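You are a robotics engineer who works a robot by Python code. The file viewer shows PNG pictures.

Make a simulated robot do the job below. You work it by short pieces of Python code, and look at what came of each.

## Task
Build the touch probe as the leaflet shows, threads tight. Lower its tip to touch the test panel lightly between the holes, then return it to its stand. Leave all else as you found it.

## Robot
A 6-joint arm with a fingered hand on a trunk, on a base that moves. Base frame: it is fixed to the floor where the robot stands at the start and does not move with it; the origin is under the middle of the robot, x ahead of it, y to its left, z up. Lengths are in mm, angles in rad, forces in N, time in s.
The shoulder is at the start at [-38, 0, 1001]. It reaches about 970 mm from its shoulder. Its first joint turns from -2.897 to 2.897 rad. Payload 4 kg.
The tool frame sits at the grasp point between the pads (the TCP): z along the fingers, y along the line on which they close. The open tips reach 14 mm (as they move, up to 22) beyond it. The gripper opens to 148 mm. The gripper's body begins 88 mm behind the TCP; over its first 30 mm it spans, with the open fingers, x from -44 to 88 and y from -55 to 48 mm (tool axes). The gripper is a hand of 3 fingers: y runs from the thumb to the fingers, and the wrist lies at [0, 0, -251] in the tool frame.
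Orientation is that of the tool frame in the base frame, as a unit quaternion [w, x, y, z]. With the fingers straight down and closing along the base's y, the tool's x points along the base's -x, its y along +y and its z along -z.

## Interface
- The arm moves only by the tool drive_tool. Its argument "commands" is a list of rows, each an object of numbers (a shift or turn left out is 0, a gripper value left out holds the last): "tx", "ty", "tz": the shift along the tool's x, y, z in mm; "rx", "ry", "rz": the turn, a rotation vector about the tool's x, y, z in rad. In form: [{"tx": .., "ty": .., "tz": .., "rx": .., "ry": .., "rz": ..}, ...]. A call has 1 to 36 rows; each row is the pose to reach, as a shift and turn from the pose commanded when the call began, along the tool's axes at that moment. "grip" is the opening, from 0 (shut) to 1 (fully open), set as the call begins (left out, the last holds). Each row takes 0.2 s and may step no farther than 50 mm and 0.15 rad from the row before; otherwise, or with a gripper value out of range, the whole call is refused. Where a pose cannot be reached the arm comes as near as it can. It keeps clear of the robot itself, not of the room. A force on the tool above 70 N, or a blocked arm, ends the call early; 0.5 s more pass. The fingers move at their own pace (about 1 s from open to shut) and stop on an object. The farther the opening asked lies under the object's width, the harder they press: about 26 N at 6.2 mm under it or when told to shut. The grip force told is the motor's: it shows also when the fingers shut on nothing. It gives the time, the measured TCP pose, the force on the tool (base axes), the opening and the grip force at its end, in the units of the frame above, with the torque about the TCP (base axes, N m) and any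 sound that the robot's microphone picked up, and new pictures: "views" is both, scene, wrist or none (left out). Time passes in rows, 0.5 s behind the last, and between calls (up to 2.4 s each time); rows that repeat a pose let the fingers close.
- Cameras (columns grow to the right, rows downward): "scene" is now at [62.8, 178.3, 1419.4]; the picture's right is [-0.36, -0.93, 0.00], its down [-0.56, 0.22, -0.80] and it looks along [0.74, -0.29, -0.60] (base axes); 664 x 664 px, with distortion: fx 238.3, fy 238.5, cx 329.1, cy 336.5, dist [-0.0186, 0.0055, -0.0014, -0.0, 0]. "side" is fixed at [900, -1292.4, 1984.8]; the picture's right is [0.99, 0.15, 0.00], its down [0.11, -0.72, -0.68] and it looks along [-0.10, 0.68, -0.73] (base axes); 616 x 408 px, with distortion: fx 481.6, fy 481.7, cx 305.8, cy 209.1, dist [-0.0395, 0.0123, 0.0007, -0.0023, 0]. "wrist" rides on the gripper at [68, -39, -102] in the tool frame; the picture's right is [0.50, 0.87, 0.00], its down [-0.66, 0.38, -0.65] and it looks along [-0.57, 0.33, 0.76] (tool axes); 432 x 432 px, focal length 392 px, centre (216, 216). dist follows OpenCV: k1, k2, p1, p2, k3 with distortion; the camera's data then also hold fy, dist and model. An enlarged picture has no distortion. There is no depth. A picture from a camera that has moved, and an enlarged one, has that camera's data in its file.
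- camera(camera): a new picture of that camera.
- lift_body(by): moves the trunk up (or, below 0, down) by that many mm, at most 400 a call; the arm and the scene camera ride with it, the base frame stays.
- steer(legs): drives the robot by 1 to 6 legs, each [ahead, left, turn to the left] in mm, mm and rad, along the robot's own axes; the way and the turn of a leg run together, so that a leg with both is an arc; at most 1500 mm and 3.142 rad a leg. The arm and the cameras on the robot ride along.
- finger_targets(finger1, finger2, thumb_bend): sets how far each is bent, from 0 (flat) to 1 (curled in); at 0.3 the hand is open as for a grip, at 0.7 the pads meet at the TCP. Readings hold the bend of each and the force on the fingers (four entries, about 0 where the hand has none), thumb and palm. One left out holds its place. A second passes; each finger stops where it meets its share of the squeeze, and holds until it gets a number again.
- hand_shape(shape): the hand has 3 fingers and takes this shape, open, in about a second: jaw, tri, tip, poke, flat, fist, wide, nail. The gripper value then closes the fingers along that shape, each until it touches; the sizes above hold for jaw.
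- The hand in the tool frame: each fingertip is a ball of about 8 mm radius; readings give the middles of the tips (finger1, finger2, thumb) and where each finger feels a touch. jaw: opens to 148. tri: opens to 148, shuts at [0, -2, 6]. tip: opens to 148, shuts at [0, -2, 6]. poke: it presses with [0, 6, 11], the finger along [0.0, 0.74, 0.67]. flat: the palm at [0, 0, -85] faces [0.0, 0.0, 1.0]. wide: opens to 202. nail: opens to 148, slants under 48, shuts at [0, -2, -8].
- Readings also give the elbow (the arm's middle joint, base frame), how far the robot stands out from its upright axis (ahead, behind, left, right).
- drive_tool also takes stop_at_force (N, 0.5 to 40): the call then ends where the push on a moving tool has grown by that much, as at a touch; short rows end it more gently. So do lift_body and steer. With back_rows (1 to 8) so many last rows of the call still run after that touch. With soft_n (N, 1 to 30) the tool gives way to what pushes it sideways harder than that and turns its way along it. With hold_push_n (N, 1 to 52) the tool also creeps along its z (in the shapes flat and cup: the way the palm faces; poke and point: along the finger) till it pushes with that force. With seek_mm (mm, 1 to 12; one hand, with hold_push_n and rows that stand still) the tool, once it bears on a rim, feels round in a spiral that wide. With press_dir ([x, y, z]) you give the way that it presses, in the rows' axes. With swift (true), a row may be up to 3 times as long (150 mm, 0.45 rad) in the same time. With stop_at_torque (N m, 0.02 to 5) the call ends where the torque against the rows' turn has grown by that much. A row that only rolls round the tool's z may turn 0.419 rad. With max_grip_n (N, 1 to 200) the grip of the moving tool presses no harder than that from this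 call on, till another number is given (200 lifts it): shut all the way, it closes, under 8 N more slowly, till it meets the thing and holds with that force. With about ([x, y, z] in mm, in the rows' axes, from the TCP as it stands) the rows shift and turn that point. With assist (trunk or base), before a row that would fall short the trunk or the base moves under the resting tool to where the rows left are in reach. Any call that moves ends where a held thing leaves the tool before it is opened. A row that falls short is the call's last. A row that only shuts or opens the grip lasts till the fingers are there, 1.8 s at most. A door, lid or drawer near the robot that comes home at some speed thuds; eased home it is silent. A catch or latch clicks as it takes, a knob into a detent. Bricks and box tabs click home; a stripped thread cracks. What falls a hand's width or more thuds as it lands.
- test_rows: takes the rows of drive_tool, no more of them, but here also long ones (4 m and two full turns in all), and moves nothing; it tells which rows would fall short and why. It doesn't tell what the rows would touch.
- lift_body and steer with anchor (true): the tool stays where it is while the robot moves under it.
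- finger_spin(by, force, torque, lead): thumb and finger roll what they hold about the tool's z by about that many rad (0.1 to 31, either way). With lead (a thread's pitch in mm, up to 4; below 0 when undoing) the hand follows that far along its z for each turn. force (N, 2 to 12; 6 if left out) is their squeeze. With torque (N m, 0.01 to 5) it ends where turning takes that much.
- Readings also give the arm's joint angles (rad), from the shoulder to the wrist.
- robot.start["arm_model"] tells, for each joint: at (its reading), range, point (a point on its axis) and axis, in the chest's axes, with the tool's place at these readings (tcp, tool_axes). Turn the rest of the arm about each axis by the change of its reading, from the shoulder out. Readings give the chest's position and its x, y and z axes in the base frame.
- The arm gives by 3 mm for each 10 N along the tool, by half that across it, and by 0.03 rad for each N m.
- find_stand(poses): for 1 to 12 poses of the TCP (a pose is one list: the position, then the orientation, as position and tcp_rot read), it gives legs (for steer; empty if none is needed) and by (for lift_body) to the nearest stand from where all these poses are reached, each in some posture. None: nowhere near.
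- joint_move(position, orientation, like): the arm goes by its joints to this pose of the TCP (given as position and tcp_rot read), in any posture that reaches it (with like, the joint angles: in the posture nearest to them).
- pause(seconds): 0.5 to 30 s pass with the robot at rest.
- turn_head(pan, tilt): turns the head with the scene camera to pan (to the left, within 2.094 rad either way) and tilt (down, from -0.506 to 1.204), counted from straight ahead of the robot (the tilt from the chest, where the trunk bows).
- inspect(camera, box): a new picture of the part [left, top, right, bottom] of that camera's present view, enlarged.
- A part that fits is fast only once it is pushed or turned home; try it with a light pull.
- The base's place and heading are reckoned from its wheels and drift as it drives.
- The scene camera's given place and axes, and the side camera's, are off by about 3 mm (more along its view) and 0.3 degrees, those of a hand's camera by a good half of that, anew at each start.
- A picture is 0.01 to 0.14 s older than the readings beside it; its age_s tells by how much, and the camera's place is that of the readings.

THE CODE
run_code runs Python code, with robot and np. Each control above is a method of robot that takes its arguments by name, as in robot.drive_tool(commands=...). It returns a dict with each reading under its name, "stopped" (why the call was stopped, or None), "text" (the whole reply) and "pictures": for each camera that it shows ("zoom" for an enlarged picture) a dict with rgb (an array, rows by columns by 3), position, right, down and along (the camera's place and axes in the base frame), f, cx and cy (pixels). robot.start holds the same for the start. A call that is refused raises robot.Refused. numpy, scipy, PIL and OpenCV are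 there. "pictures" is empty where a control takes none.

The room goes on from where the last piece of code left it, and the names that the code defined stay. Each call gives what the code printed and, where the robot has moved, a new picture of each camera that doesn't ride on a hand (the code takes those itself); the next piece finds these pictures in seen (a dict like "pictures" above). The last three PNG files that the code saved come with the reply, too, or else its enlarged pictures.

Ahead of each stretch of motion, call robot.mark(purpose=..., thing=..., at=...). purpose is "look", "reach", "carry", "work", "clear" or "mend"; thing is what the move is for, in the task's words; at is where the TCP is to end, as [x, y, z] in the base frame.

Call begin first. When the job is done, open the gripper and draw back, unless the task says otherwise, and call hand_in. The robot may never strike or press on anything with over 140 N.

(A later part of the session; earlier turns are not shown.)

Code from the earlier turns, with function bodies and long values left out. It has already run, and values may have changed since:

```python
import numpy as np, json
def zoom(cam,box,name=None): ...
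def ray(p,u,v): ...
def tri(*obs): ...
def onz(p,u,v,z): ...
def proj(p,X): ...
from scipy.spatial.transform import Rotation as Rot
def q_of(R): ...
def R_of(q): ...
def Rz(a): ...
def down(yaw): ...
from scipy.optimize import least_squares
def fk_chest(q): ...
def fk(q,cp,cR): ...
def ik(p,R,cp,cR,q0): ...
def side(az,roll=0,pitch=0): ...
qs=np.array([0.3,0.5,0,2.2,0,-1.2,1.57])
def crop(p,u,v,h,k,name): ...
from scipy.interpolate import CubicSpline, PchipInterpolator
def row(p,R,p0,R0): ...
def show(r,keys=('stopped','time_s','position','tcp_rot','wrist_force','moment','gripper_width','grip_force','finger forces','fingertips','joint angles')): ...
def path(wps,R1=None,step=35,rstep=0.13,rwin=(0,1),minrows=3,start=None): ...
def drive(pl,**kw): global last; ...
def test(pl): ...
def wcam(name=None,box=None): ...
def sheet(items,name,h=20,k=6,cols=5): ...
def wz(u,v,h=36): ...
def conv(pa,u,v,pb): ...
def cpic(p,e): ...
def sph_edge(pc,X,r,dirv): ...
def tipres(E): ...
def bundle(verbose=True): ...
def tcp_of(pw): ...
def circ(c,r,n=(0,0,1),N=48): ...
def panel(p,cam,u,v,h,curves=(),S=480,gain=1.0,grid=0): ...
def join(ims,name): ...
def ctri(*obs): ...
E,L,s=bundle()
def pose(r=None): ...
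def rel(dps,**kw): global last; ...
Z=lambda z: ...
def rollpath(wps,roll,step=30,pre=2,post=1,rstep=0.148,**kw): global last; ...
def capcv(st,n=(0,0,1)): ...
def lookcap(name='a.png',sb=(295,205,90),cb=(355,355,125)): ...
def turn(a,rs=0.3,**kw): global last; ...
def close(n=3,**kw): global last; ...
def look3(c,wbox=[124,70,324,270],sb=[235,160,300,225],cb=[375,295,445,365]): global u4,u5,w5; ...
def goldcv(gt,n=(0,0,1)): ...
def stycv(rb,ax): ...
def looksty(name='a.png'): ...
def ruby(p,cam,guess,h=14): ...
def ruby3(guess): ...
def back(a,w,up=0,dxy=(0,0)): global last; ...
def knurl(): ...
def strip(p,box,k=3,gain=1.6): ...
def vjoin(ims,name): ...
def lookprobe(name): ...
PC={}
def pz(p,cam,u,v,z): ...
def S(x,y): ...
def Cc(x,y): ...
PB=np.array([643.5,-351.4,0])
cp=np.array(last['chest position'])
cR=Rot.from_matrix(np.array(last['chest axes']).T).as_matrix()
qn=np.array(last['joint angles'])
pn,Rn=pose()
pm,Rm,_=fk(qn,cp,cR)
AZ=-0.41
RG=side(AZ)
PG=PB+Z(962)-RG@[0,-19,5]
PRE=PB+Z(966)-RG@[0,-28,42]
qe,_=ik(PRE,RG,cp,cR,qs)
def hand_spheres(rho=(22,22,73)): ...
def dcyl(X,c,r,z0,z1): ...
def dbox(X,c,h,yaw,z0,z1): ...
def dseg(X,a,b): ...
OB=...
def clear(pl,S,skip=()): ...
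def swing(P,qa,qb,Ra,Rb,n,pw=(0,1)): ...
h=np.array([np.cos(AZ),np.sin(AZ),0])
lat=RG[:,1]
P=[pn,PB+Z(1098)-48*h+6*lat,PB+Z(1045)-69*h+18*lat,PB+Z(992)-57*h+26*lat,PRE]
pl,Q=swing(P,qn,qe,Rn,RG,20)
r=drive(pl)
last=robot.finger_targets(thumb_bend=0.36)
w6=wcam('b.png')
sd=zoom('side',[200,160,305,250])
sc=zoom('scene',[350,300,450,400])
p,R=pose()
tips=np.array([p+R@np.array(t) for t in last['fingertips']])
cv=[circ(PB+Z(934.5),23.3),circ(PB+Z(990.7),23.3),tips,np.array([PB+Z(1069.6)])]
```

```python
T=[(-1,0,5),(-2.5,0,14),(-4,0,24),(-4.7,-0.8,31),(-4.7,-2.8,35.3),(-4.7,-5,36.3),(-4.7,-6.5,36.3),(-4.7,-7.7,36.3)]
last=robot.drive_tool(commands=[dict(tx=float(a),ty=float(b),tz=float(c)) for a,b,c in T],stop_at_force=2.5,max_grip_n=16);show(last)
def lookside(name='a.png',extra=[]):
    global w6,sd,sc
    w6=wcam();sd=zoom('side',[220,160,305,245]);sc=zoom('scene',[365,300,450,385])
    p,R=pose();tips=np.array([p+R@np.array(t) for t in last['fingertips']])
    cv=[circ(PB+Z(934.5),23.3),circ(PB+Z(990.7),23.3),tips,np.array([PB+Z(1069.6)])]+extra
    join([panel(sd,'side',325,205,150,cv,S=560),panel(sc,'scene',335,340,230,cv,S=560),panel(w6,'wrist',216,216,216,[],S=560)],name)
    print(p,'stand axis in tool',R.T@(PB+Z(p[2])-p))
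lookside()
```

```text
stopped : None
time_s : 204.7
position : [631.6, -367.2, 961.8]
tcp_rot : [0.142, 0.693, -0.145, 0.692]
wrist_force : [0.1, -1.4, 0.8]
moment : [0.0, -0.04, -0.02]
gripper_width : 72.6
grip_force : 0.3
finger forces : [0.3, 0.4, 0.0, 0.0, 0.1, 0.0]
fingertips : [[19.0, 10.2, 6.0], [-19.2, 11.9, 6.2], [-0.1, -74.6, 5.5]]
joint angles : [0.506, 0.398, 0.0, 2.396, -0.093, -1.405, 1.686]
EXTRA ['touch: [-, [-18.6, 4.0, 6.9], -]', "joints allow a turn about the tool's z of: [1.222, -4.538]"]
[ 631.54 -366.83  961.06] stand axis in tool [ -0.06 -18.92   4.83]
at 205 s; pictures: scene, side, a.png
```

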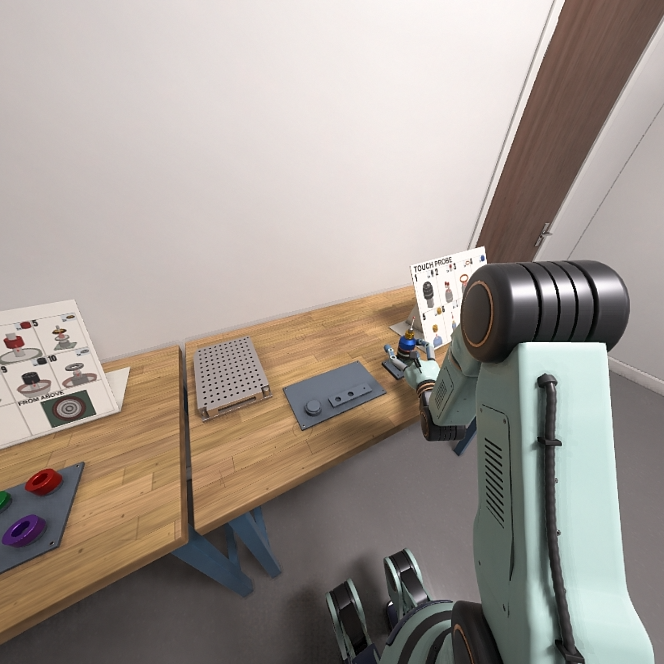

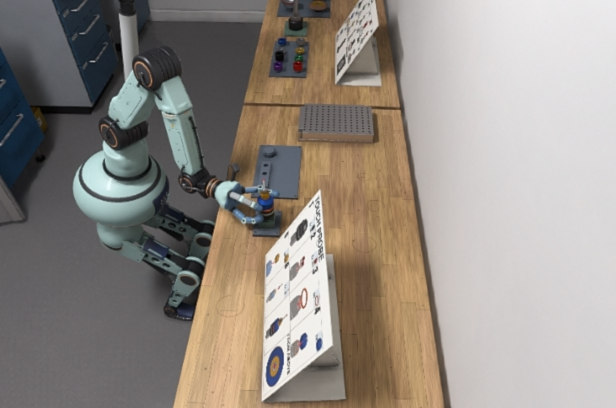

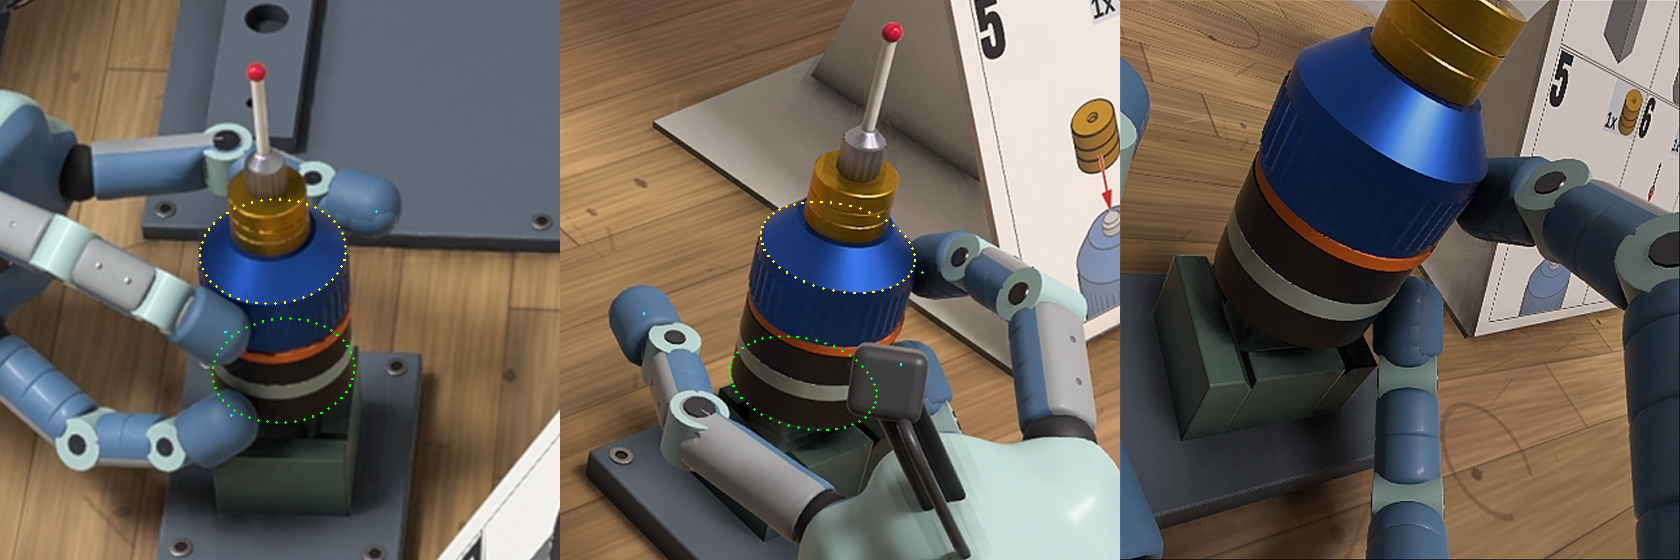

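```python
last=robot.finger_targets(thumb_bend=0.58);show(last,('stopped','position','wrist_force','moment','grip_force','bend','finger forces','fingertips'))
lookside()
```

```text
stopped : None
position : [632.0, -365.7, 960.5]
wrist_force : [1.8, 5.1, 1.6]
moment : [0.16, -0.07, 0.03]
grip_force : 10.7
bend : [0.61, 0.61, 0.55]
finger forces : [4.7, 3.2, 0.0, 0.1, 13.3, 0.0]
fingertips : [[18.2, 17.1, 7.0], [-19.8, 15.0, 6.1], [0.0, -40.8, 7.4]]
EXTRA ['mean force: [0.86, 1.36, 0.31]', 'touch: [[19.0, 11.0, 6.6], [-19.0, 8.9, 6.4], [-0.2, -36.4, 7.8]]']
[ 632.3  -365.05  960.64] stand axis in tool [ -0.11 -16.96   4.9 ]
at 206 s; pictures: scene, side, a.png
```

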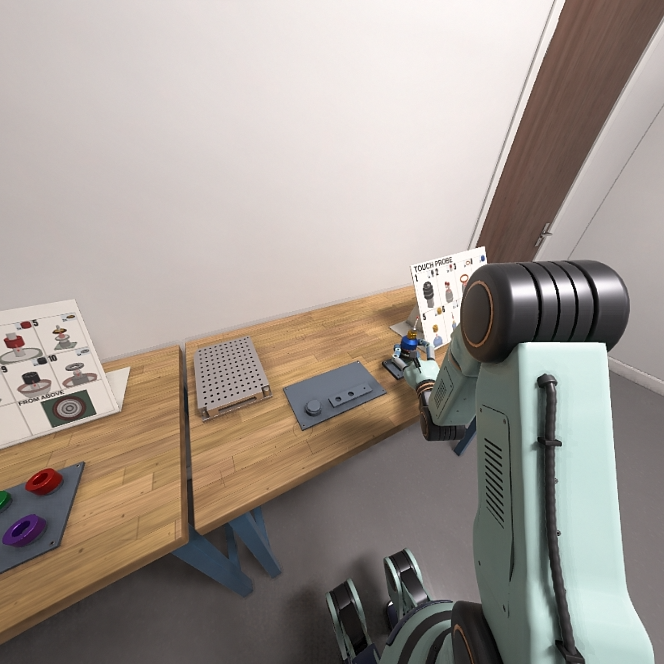

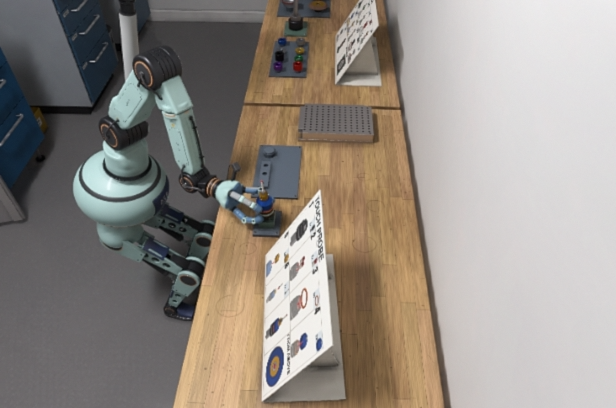

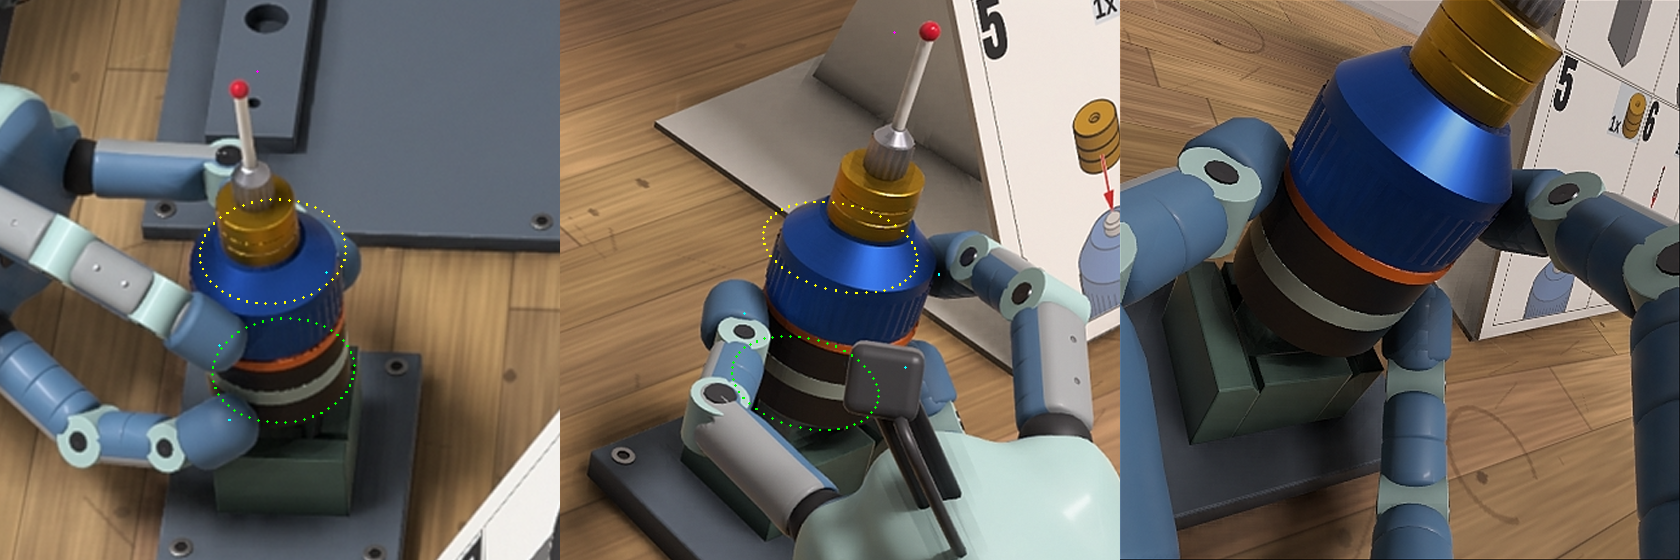

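```python
last=robot.drive_tool(commands=[dict(ty=float(y)) for y in (-2,-4.2,-6.3,-7.5,-7.5,-7.5)]);show(last,('stopped','position','wrist_force','moment','grip_force','bend','finger forces','fingertips'))
lookside()
def rubyT(guess,hs=25):
    a=ruby(sd,'side',guess,hs);b=ruby(sc,'scene',guess,hs+5)
    return ctri(('side',sd,a[0],a[1]),('scene',sc,b[0],b[1]))
print(rubyT(PB+Z(1069.6)))
```

```text
stopped : None
position : [634.2, -359.2, 961.7]
wrist_force : [1.4, 0.8, 0.4]
moment : [0.02, -0.06, -0.07]
grip_force : 12.8
bend : [0.6, 0.6, 0.55]
finger forces : [6.4, 5.8, 0.0, 0.0, 13.8, 0.0]
fingertips : [[18.6, 19.0, 6.6], [-18.9, 19.4, 7.2], [-0.4, -37.8, 6.8]]
EXTRA ['mean force: [1.14, 0.4, 0.01]', 'touch: [[19.0, 14.6, 5.9], [-19.3, 13.5, 6.0], [-0.2, -32.8, 7.3]]', "joints allow a turn about the tool's z of: [1.222, -4.538]"]
[ 634.36 -358.78  961.6 ] stand axis in tool [  0.01 -10.42   5.43]
(array([ 640.4, -354.2, 1070. ]), array([0.1, 0.1]))
at 208 s; pictures: scene, side, a.png
```

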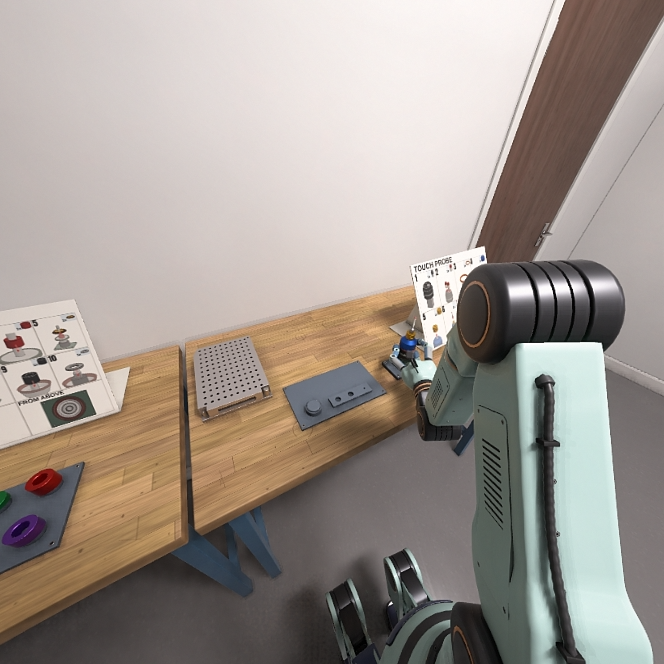

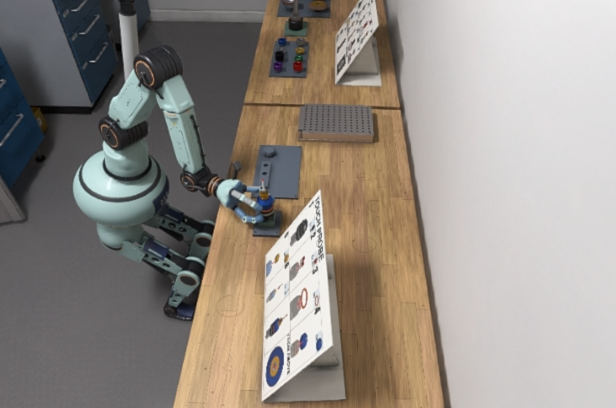

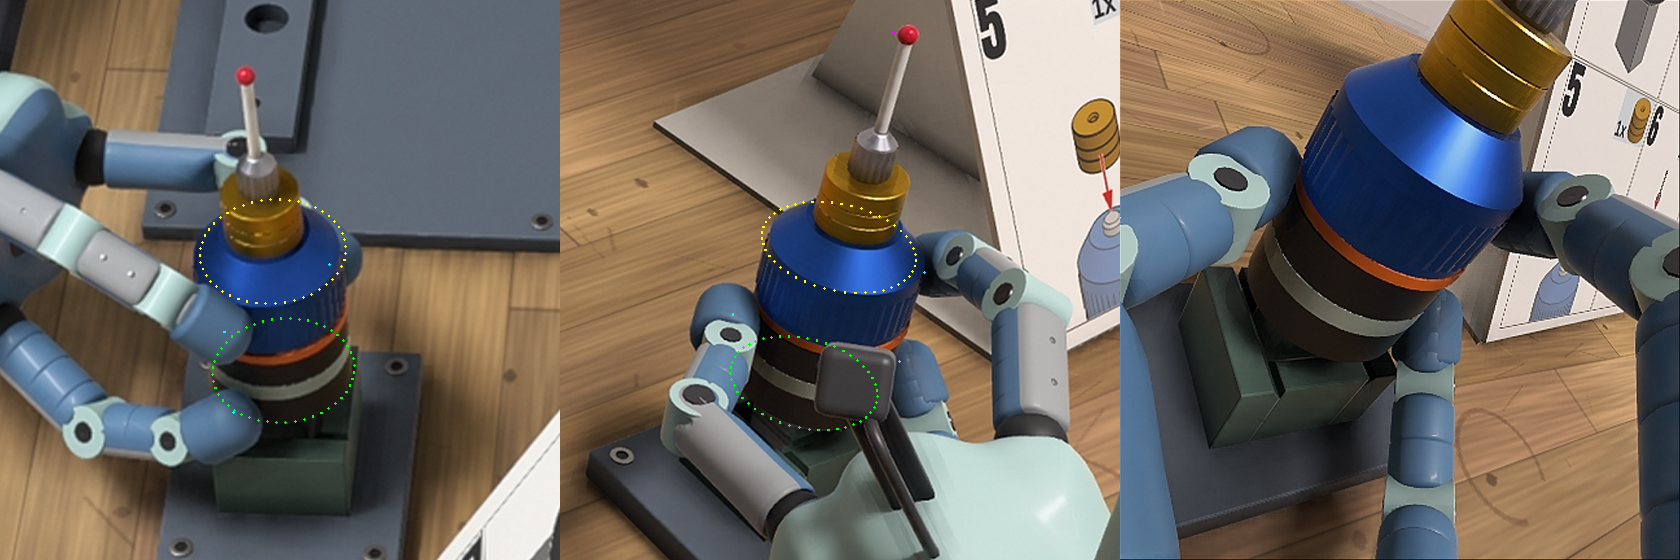

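```python
P_ST,R_ST=pose();wst=w6
robot.mark(purpose='carry',thing='touch probe',at=[775,130,1045])
r=rel([[0,0,z] for z in (2,6,11,16,21,26,31,36,41,45)],stop_at_force=9);show(r,('stopped','position','wrist_force','moment','grip_force','finger forces','fingertips'))
w6=wcam();sd=zoom('side',[220,150,305,245]);sc=zoom('scene',[365,290,455,385])
p,R=pose();rbU,e=rubyT(PB+Z(1114.6),20);print(p,'ruby',rbU,e,'in tool',R.T@(rbU-p))
join([panel(sd,'side',325,205,200,[],S=600,grid=40),panel(sc,'scene',335,330,300,[],S=600,grid=50),panel(w6,'wrist',216,216,216,[],S=600)],'a.png')
```

```text
stopped : None
position : [634.0, -358.9, 1006.3]
wrist_force : [0.3, -0.2, -4.3]
moment : [0.01, 0.03, -0.01]
grip_force : 13.4
finger forces : [7.3, 6.2, 0.1, 0.0, 13.9, 0.0]
fingertips : [[17.5, 21.4, 6.9], [-19.6, 19.6, 5.8], [-0.7, -36.4, 5.5]]
EXTRA ['touch: [[17.7, 15.8, 6.1], [-20.4, 14.2, 5.7], [-0.7, -31.7, 6.7]]', "joints allow a turn about the tool's z of: [1.222, -4.712]"]
[ 633.81 -359.39 1005.6 ] ruby [ 638.2 -356.7 1113.9] [0.1 0.1] in tool [108.32  -4.07   2.59]
at 210 s; pictures: scene, side, a.png
```

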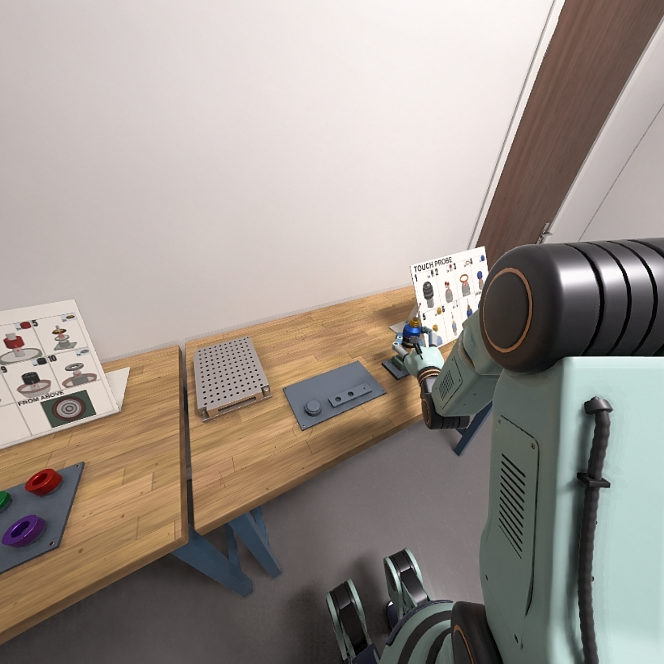

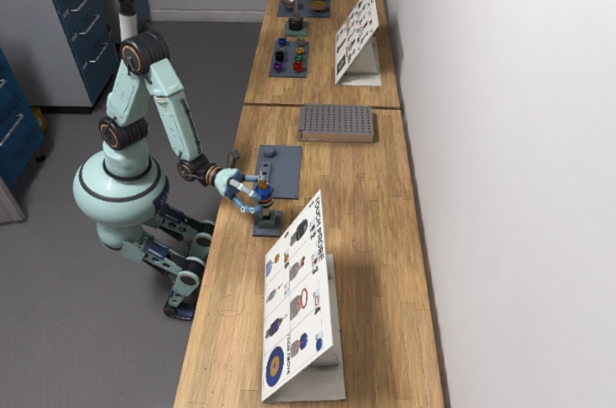

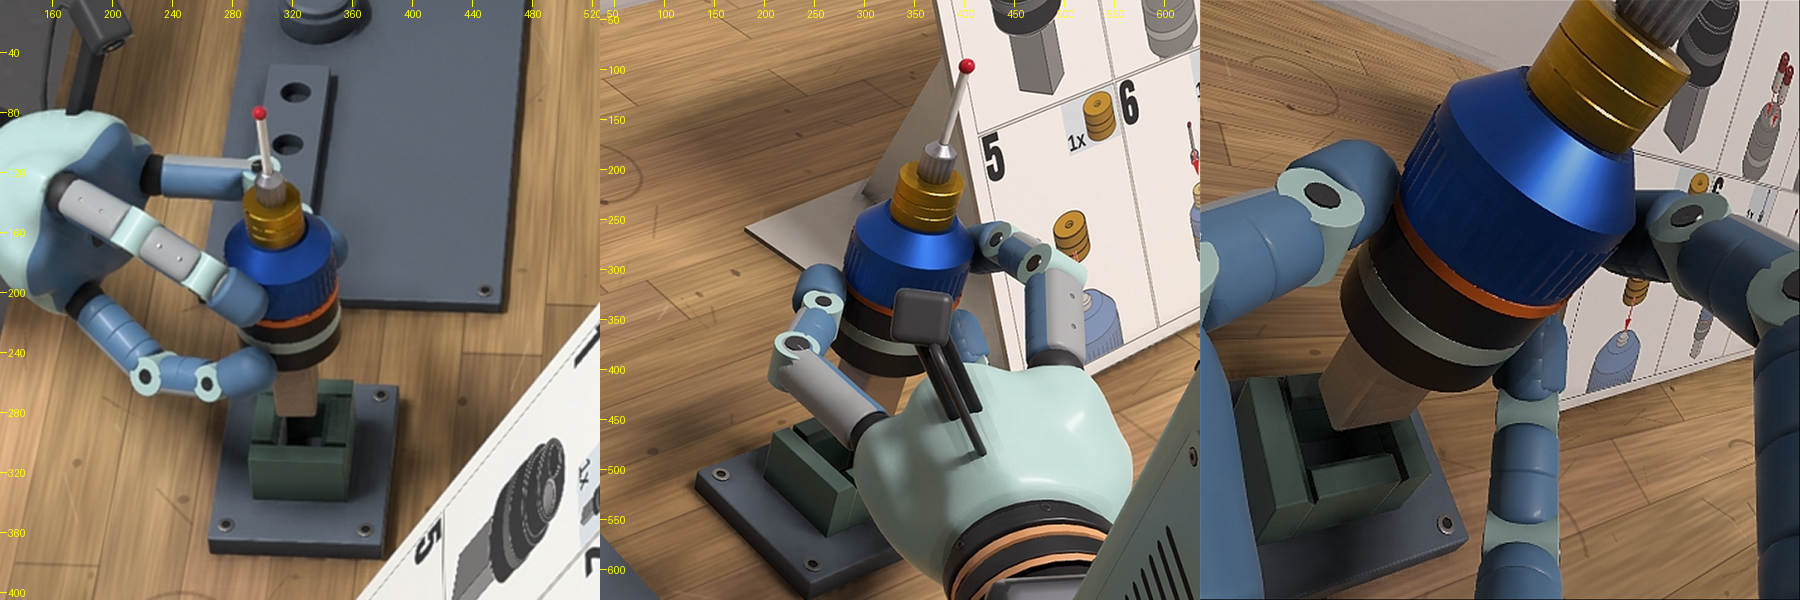

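```python
er=(PC['FL']-PC['NL']+PC['FR']-PC['NR'])/22;ec=(PC['NR']-PC['NL']+PC['FR']-PC['FL'])/18
TP=PC['NL']+3.5*er+5.5*ec;TP[2]=919.8;print('touch point',TP)
RBT=np.array([108.3,-4.1,2.6]);AZ2=0.36
R2=side(AZ2,-np.pi);PH=TP+Z(3+15)-R2@RBT;print(PH)
def flip(P,az0,az1,r0,r1,n,win=(0.08,0.93),Rs=None):
    P=np.array(P,float);d=np.r_[0,np.cumsum(np.linalg.norm(np.diff(P,axis=0),axis=1))];cs=PchipInterpolator(d/d[-1],P,axis=0);out=[]
    e0=Rot.from_matrix(side(az0,r0).T@Rs).as_rotvec() if Rs is not None else np.zeros(3)
    for i in range(1,n+1):
        u=i/n;s=0.35*u+0.65*(3*u**2-2*u**3);w=np.clip((u-win[0])/(win[1]-win[0]),0,1);w=0.75*w+0.25*(3*w**2-2*w**3)
        x=cs(s);a0=np.arctan2(P[0][1]+104,P[0][0]-111);a1=np.arctan2(P[-1][1]+104,P[-1][0]-111);a=np.arctan2(x[1]+104,x[0]-111)
        out.append((x,side(az0+(az1-az0)*(a-a0)/(a1-a0),r0+(r1-r0)*w)@Rot.from_rotvec(e0*(1-u)).as_matrix()))
    return out
p,R=pose()
P=[p,p+[3,12,32],[690,-200,1072],[738,20,1085],PH+[-2,-12,24],PH]
pl=flip(P,AZ,AZ2,0,-np.pi,32,Rs=R)
PS=[(np.array([108.3,-4.1,2.6]),3),(np.array([70.,-6,4]),7),(np.array([48.,-6,4]),15),(np.array([15.,-8,5]),28),(np.array([-15.,-9,6]),27),(np.array([-60.,-11,7]),16)]
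sk=('barrel','gold','stylus')
print(clear(pl,hand_spheres((28,28,38)),sk));print(clear(pl,PS,sk))
print('steps',max(np.linalg.norm(Rot.from_matrix(a[1].T@b[1]).as_rotvec()) for a,b in zip(pl,pl[1:])),max(np.linalg.norm(a[0]-b[0]) for a,b in zip(pl,pl[1:])))
q=np.array(last['joint angles']);QQ=[]
for x,Rr in pl:
    q,e=ik(x,Rr,cp,cR,q);QQ.append(np.r_[q,e])
print(np.array(QQ)[::3]);test(pl)
```

```text
touch point [763.51 141.56 919.8 ]
[ 759.63  144.48 1046.1 ]
{'block': (43.8, 0), 'plate': (64.0, 0), 'table': (69.1, 31), 'tray': (57.7, 31), 'panel': (32.1, 31), 'leaflet': (108.6, 0)}
{'block': (17.5, 0), 'plate': (44.5, 0), 'table': (51.8, 31), 'tray': (102.3, 9), 'panel': (14.8, 31), 'leaflet': (106.1, 0)}
steps 0.13467522575420496 24.119042977449016
[[ 0.49  0.23  0.    2.41 -0.08 -1.25  1.69  0.  ]
 [ 0.47  0.15  0.    2.41 -0.09 -1.17  1.56  0.  ]
 [ 0.41  0.1   0.    2.41 -0.09 -1.13  1.24  0.  ]
 [ 0.29  0.07  0.    2.39 -0.07 -1.08  0.87  0.  ]
 [ 0.16  0.06  0.    2.36 -0.05 -1.05  0.46  0.  ]
 [ 0.03  0.06  0.    2.32 -0.03 -1.02  0.04  0.  ]
 [-0.09  0.09  0.    2.27 -0.01 -0.98 -0.38  0.  ]
 [-0.2   0.13  0.    2.2   0.   -0.95 -0.79  0.  ]
 [-0.3   0.19  0.    2.12  0.02 -0.93 -1.16  0.  ]
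 [-0.37  0.25  0.    2.05  0.02 -0.92 -1.49  0.  ]
 [-0.39  0.31  0.    2.03  0.02 -0.95 -1.66  0.  ]]
every row is in reach
fingertips at the last pose, as now bent (base frame): [[759.0, 166.0, 1029.0], [759.0, 165.0, 1067.0], [778.0, 112.0, 1047.0]]
at 210 s; pictures: scene, side
```

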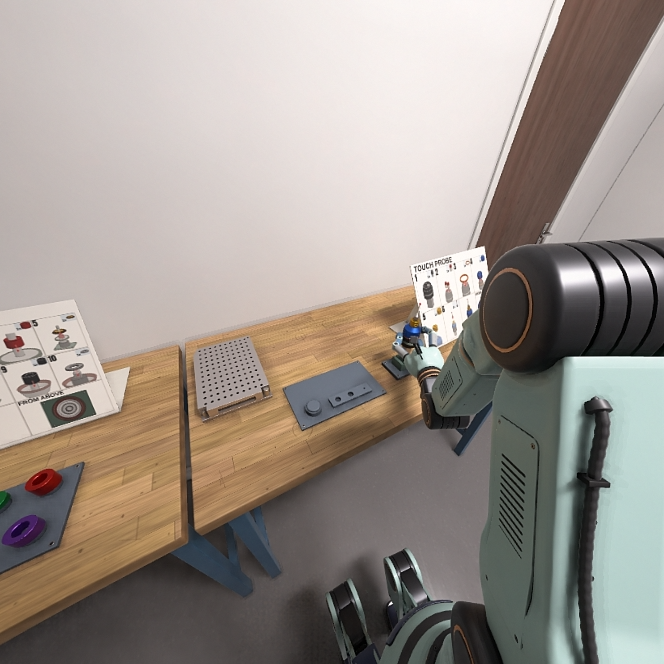

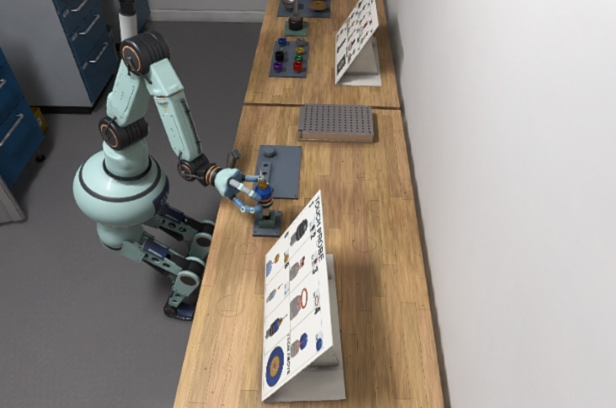

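```python
def drive(pl,**kw):
    global last
    p0,R0=pose();rows=[];prev=np.zeros(3)
    for p,R in pl:
        d=row(p,R,p0,R0);rv=np.array([d['rx'],d['ry'],d['rz']]);a=np.linalg.norm(rv)
        if a>1e-6:
            alt=rv*(1-2*np.pi/a)
            if np.linalg.norm(alt-prev)<np.linalg.norm(rv-prev): rv=alt
        prev=rv;d['rx'],d['ry'],d['rz']=map(float,rv);rows.append(d)
    last=robot.drive_tool(commands=rows,**kw);return last
AZ2=0.7;R2=side(AZ2,-np.pi);PH=TP+Z(3+16)-R2@RBT
p,R=pose();P_UP,R_UP=p,R
P=[p,p+[3,12,32],[690,-200,1072],[738,20,1085],PH+[-2,-12,24],PH]
pl=flip(P,AZ,AZ2,0,-np.pi,34,Rs=R)
c1=clear(pl,hand_spheres((28,28,38)),sk);c2=clear(pl,PS,sk);print(c1,c2)
st=max(np.linalg.norm(Rot.from_matrix(a[1].T@b[1]).as_rotvec()) for a,b in zip(pl,pl[1:]));print(st)
tr=robot.test_rows(commands=[row(x,Rr,p,R) for x,Rr in pl])['text'];print(tr)
assert 'every row is in reach' in tr and min(v[0] for v in list(c1.values())+list(c2.values()))>12 and st<0.148
robot.mark(purpose='carry',thing='touch probe',at=[float(x) for x in PH])
r=drive(pl);show(r)
w7=wcam();sd=zoom('side',[280,55,365,150]);sc=zoom('scene',[185,310,295,420])
join([panel(sd,'side',308,205,205,[],S=640,grid=40),panel(sc,'scene',332,332,332,[],S=640,grid=50),panel(w7,'wrist',216,216,216,[],S=500)],'a.png')
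```

```text
{'block': (43.3, 0), 'plate': (63.4, 0), 'table': (70.1, 33), 'tray': (48.7, 33), 'panel': (36.6, 33), 'leaflet': (108.4, 0)} {'block': (16.9, 0), 'plate': (43.9, 0), 'table': (52.8, 33), 'tray': (102.4, 0), 'panel': (15.8, 33), 'leaflet': (105.9, 0)}
0.13151965715267794
would fall short: row 32, 33, 34 (row 32: joint 6 at its end (1 is at the shoulder); short by 2.0 mm and 1.187 rad; another posture of the arm reaches the last pose; with assist the robot looks for a place from which the rows are in reach)
fingertips at the last pose, as now bent (base frame): [[751.0, 163.0, 1030.0], [752.0, 162.0, 1068.0], [787.0, 119.0, 1048.0]]
Traceback (most recent call last):
  File "code86", line 19, in <module>
    assert 'every row is in reach' in tr and min(v[0] for v in list(c1.values())+list(c2.values()))>12 and st<0.148
           ^^^^^^^^^^^^^^^^^^^^^^^^^^^^^^^^^^^^^^^^^^^^^^^^^^^^^^^^^^^^^^^^^^^^^^^^^^^^^^^^^^^^^^^^^^^^^^^^^^^^^^^^
AssertionError
at 210 s; pictures: scene, side
```

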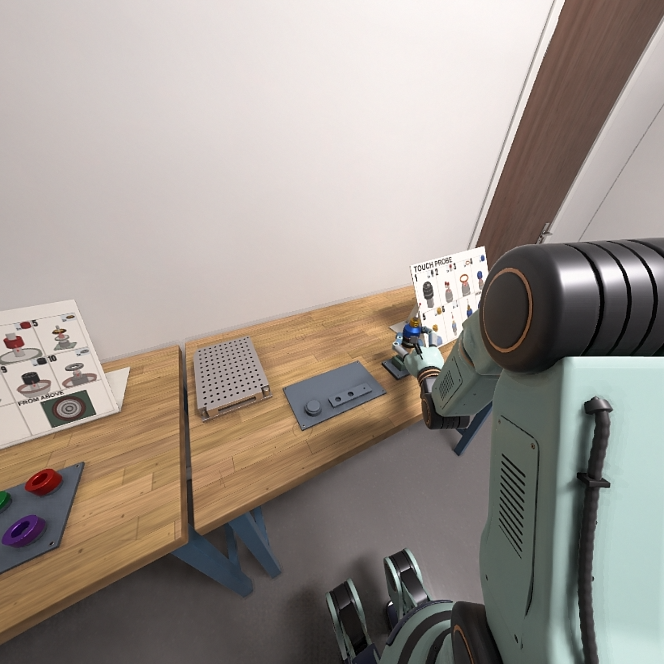

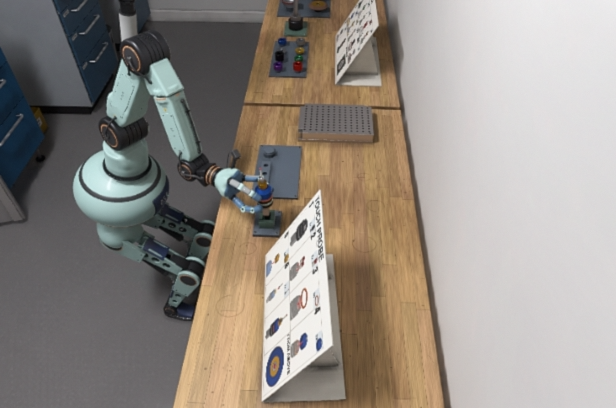

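```python
def mkrows(pl):
    p0,R0=pose();rows=[];prev=np.zeros(3)
    for p,R in pl:
        d=row(p,R,p0,R0);rv=np.array([d['rx'],d['ry'],d['rz']]);a=np.linalg.norm(rv)
        if a>1e-6:
            alt=rv*(1-2*np.pi/a)
            if np.linalg.norm(alt-prev)<np.linalg.norm(rv-prev): rv=alt
        prev=rv;d['rx'],d['ry'],d['rz']=map(float,rv);rows.append(d)
    return rows
rows=mkrows(pl)
RV=np.array([[d['rx'],d['ry'],d['rz']] for d in rows]);print(RV[-5:],np.linalg.norm(np.diff(RV,axis=0),axis=1).max())
tr=robot.test_rows(commands=rows)['text'];print(tr)
q=np.array(last['joint angles'])
for x,Rr in pl: q,e=ik(x,Rr,cp,cR,q)
print(q,e)
assert 'every row is in reach' in tr
robot.mark(purpose='carry',thing='touch probe',at=[float(x) for x in PH])
last=robot.drive_tool(commands=rows);show(last)
w7=wcam();sd=zoom('side',[280,55,365,150]);sc=zoom('scene',[185,310,295,420])
join([panel(sd,'side',308,205,205,[],S=640,grid=40),panel(sc,'scene',332,332,332,[],S=640,grid=50),panel(w7,'wrist',216,216,216,[],S=500)],'a.png')
```

```text
[[ 0.1   1.55 -2.59]
 [ 0.04  1.61 -2.65]
 [-0.01  1.64 -2.68]
 [-0.01  1.65 -2.67]
 [-0.01  1.66 -2.67]] 0.13303066258195212
every row is in reach
fingertips at the last pose, as now bent (base frame): [[751.0, 163.0, 1030.0], [752.0, 162.0, 1068.0], [787.0, 119.0, 1048.0]]
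[-0.2   0.35  0.    1.96 -0.62 -1.   -1.25] 2.830309731559476e-13
stopped : None
time_s : 217.4
position : [760.1, 142.5, 1049.3]
tcp_rot : [0.665, -0.24, 0.665, 0.24]
wrist_force : [0.1, 0.4, -3.4]
moment : [0.03, 0.04, 0.01]
gripper_width : 44.8
grip_force : 13.2
finger forces : [6.3, 6.8, 0.0, 0.0, 13.1, 0.0]
fingertips : [[19.8, 20.1, 6.7], [-19.0, 21.5, 6.7], [-0.7, -36.4, 5.5]]
joint angles : [-0.197, 0.346, 0.0, 1.958, -0.611, -1.0, -1.253]
EXTRA ['touch: [[20.2, 15.0, 5.1], [-18.2, 15.0, 5.5], [-0.1, -31.8, 6.7]]', "joints allow a turn about the tool's z of: [4.189, -1.745]"]
at 217 s; pictures: scene, side, a.png
```

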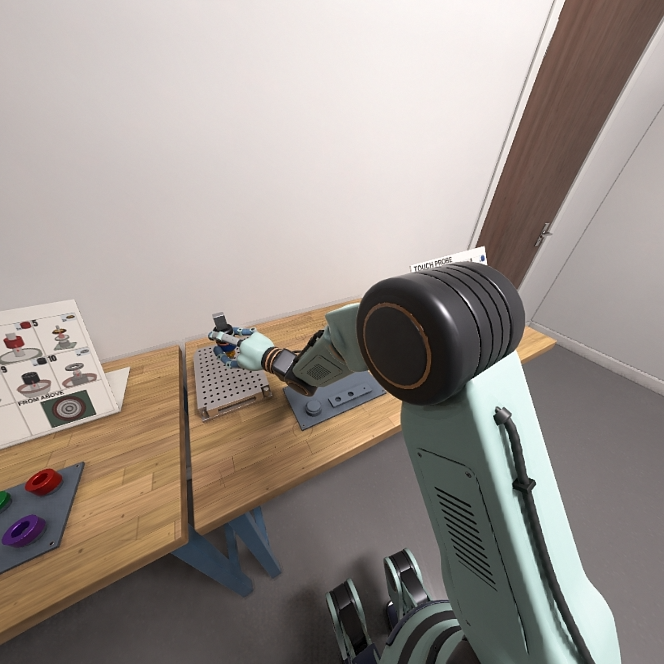

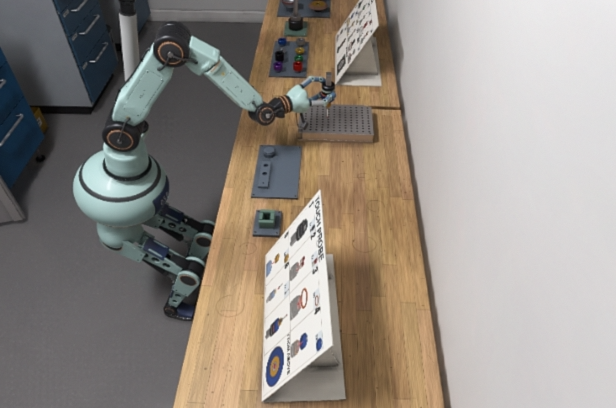

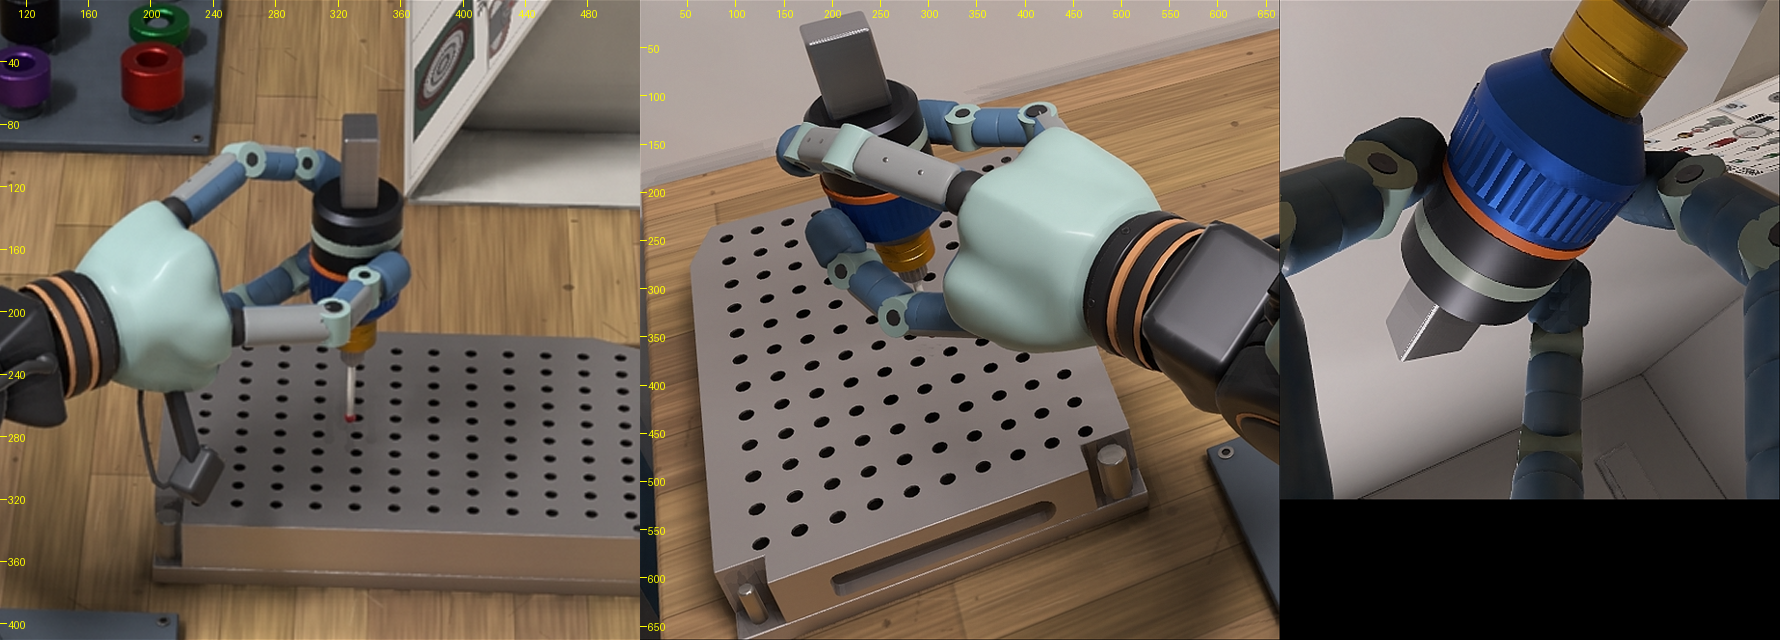

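```python
sd=zoom('side',[300,85,360,135]);sc=zoom('scene',[205,335,265,395])
p,R=pose();g=p+R@RBT;print('pred',g,'target',TP)
ru=ruby(sd,'side',g,20);print(ru)
o,d=ray(cpic(sd,E['side']),ru[0]+.5,ru[1]+.5);t=(g-o)@d;print('nearest on ray',o+t*d,'at pred z',o+d*(g[2]-o[2])/d[2])
grid=np.array([PC['NL']+i*er+j*ec for i in range(2,7) for j in range(3,9)])
axp=np.array([g+R@(np.array([-1,-0.04,0.027])*t) for t in range(0,70,5)])
cv=[grid,axp,np.array([TP]),circ(g+R@(np.array([-1,-0.04,0.027])*50.3),12.4)]
join([panel(sd,'side',ru[0],ru[1]-10,90,cv,S=700,grid=20),panel(sc,'scene',*(proj(cpic(sc,E['scene']),g)-[0,20]),130,cv,S=700,grid=20)],'a.png')
join([panel(w6,'wrist',216,216,216,[],S=600),panel(w7,'wrist',216,216,216,[],S=600)],'b.png')
```

```text
pred [763.92 140.81 939.97] target [763.51 141.56 919.8 ]
(284.6538391113281, 262.5, 6.820932865142822)
nearest on ray [769.9  140.29 938.54] at pred z [770.08 138.33 939.97]
at 217 s; pictures: a.png, b.png
```

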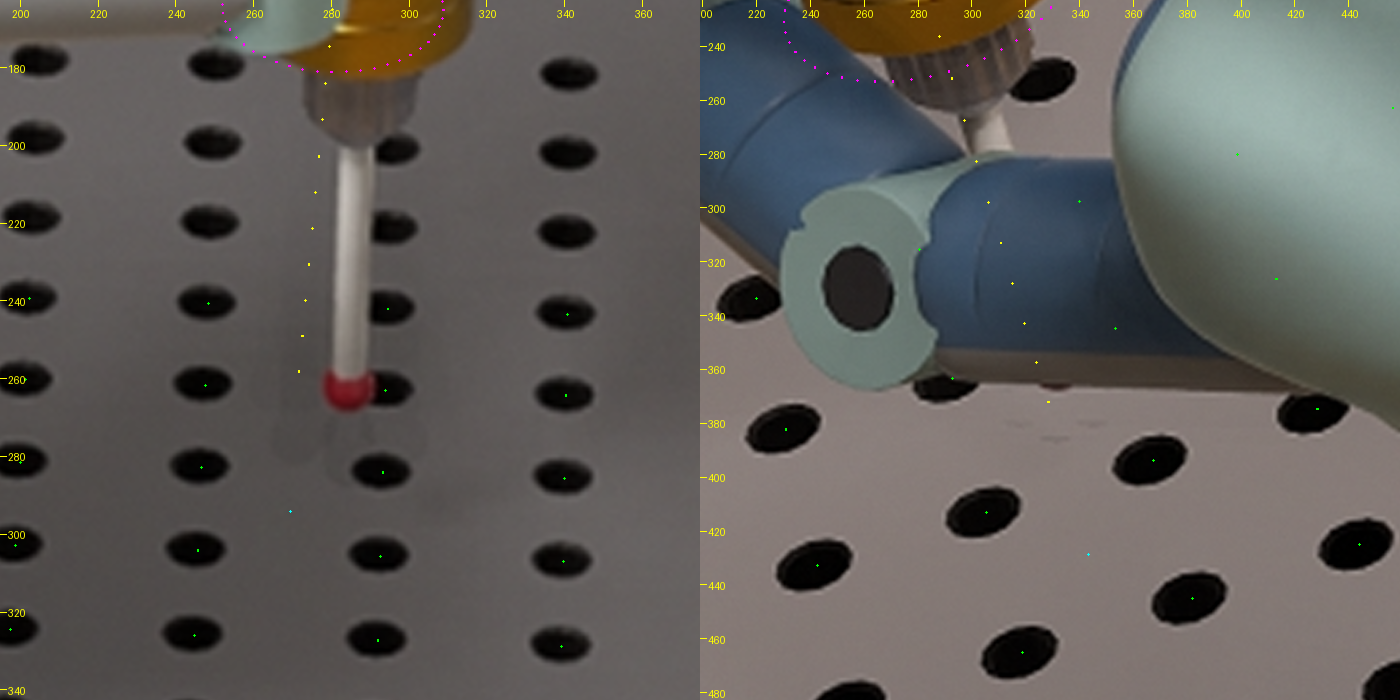

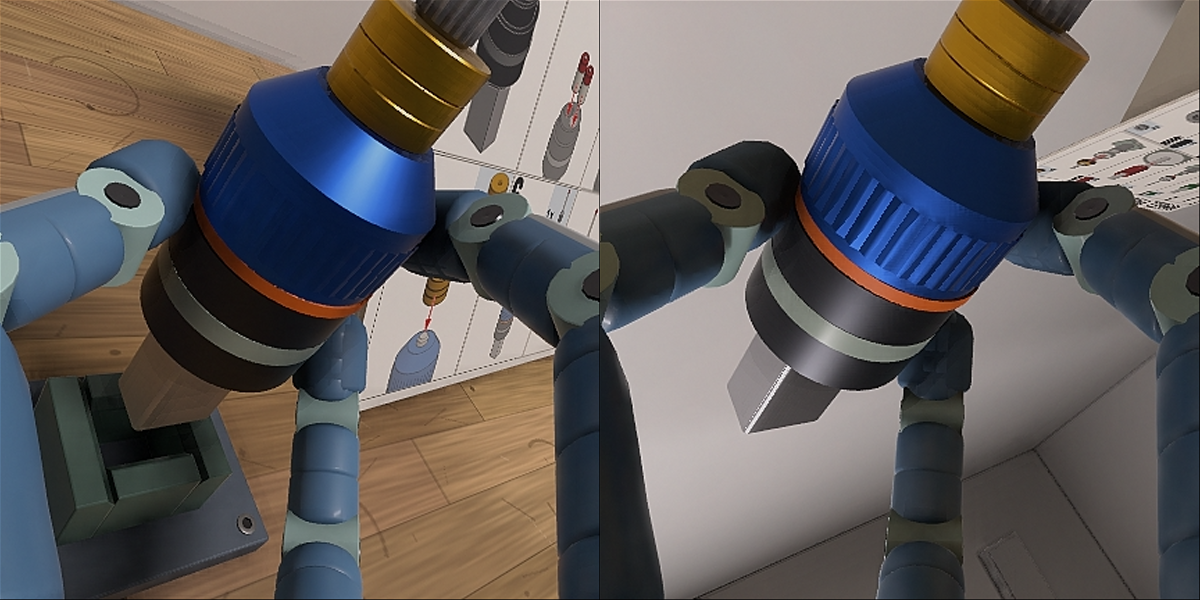

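```python
rr=3*sc['f']/np.dot(g-sc['position'],sc['along']);print(rr)
rb,e=ctri(('side',sd,284.5,262),('scene',sc,330.8,367.3-rr));print(rb,e,'to target',TP-rb,'in tool',R.T@(rb-p))
```

```text
11.53116833210656
[770.  139.7 939.6] [0.3 0.3] to target [ -6.49   1.86 -19.8 ] in tool [108.67  -8.84   6.56]
at 217 s; pictures: none, as the robot has not moved
```

```python
robot.mark(purpose='work',thing='test panel',at=[753.6,144.4,1032])
r=rel([[-2,0.6,-2],[-4.8,1.4,-6],[-6.3,1.8,-10],[-6.5,1.9,-12.5],[-6.5,1.9,-13.5]]);show(r,('stopped','position','wrist_force'))
def looktip(name='a.png',z=3):
    global sd,sc
    sd=zoom('side',[300,85,360,135]);sc=zoom('scene',[205,335,265,395]);g=TP+Z(3+z)
    cv=[np.array([TP])]
    a=proj(cpic(sd,E['side']),g);b=proj(cpic(sc,E['scene']),g)
    join([panel(sd,'side',round(a[0]),round(a[1])-10,50,cv,S=640,grid=10),panel(sc,'scene',round(b[0]),round(b[1]),70,cv,S=640,grid=10)],name)
    print(ruby(sd,'side',g,12),ruby(sc,'scene',g,14))
looktip()
```

```text
stopped : None
position : [753.8, 143.6, 1035.6]
wrist_force : [-0.1, -0.1, -3.1]
EXTRA ['touch: [[20.5, 15.5, 6.1], [-18.9, 14.8, 6.0], [-0.1, -32.0, 7.5]]', "joints allow a turn about the tool's z of: [4.189, -1.571]"]
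(269.5, 283.1666564941406, 5.911489486694336) None
at 219 s; pictures: scene, side, a.png
```

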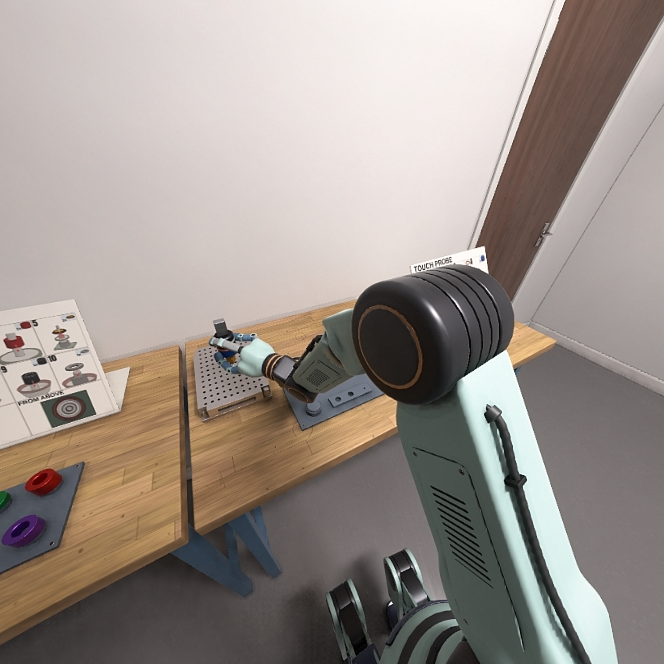

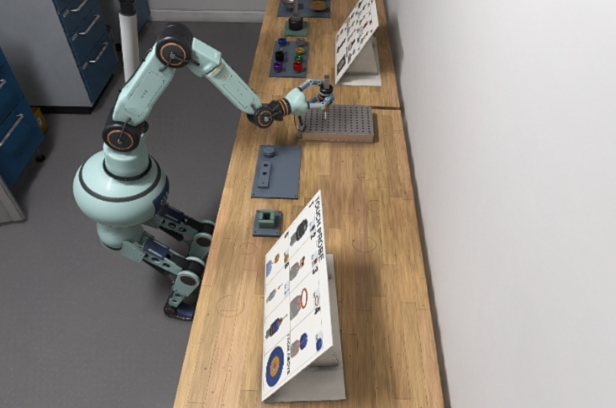

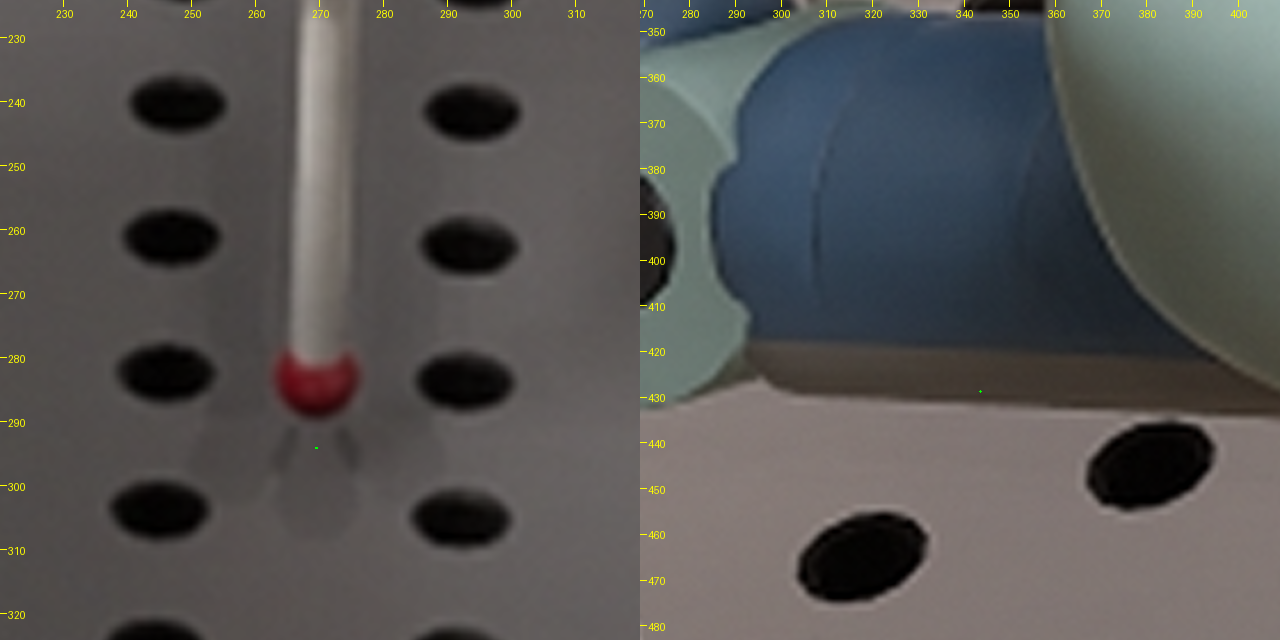

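```python
r=rel([[0,0,-z] for z in [0.6,1.2]+list(np.arange(1.5,6.4,0.3))],stop_at_force=1.2);show(r,('stopped','time_s','position','wrist_force','moment','finger forces'))
looktip(z=0)
```

```text
stopped : stopped in row 11: the force on the tool changed by as much as was asked; the commanded pose now lies on the row's line, as far along as the tool got
time_s : 221.4
position : [752.7, 143.0, 1031.7]
wrist_force : [0.8, -0.4, -2.5]
moment : [0.01, -0.01, -0.03]
finger forces : [6.2, 6.8, 0.0, 0.0, 13.1, 0.0]
EXTRA ['touch: [[20.0, 14.3, 6.1], [-19.0, 15.7, 5.5], [0.1, -31.2, 6.8]]', "joints allow a turn about the tool's z of: [4.189, -1.571]", "stopped in row 11: the force on the tool changed by as much as was asked; the commanded pose now lies on the row's line, as far along as the tool got"]
(269.0, 289.5, 6.18475866317749) None
at 221 s; pictures: scene, side, a.png
```

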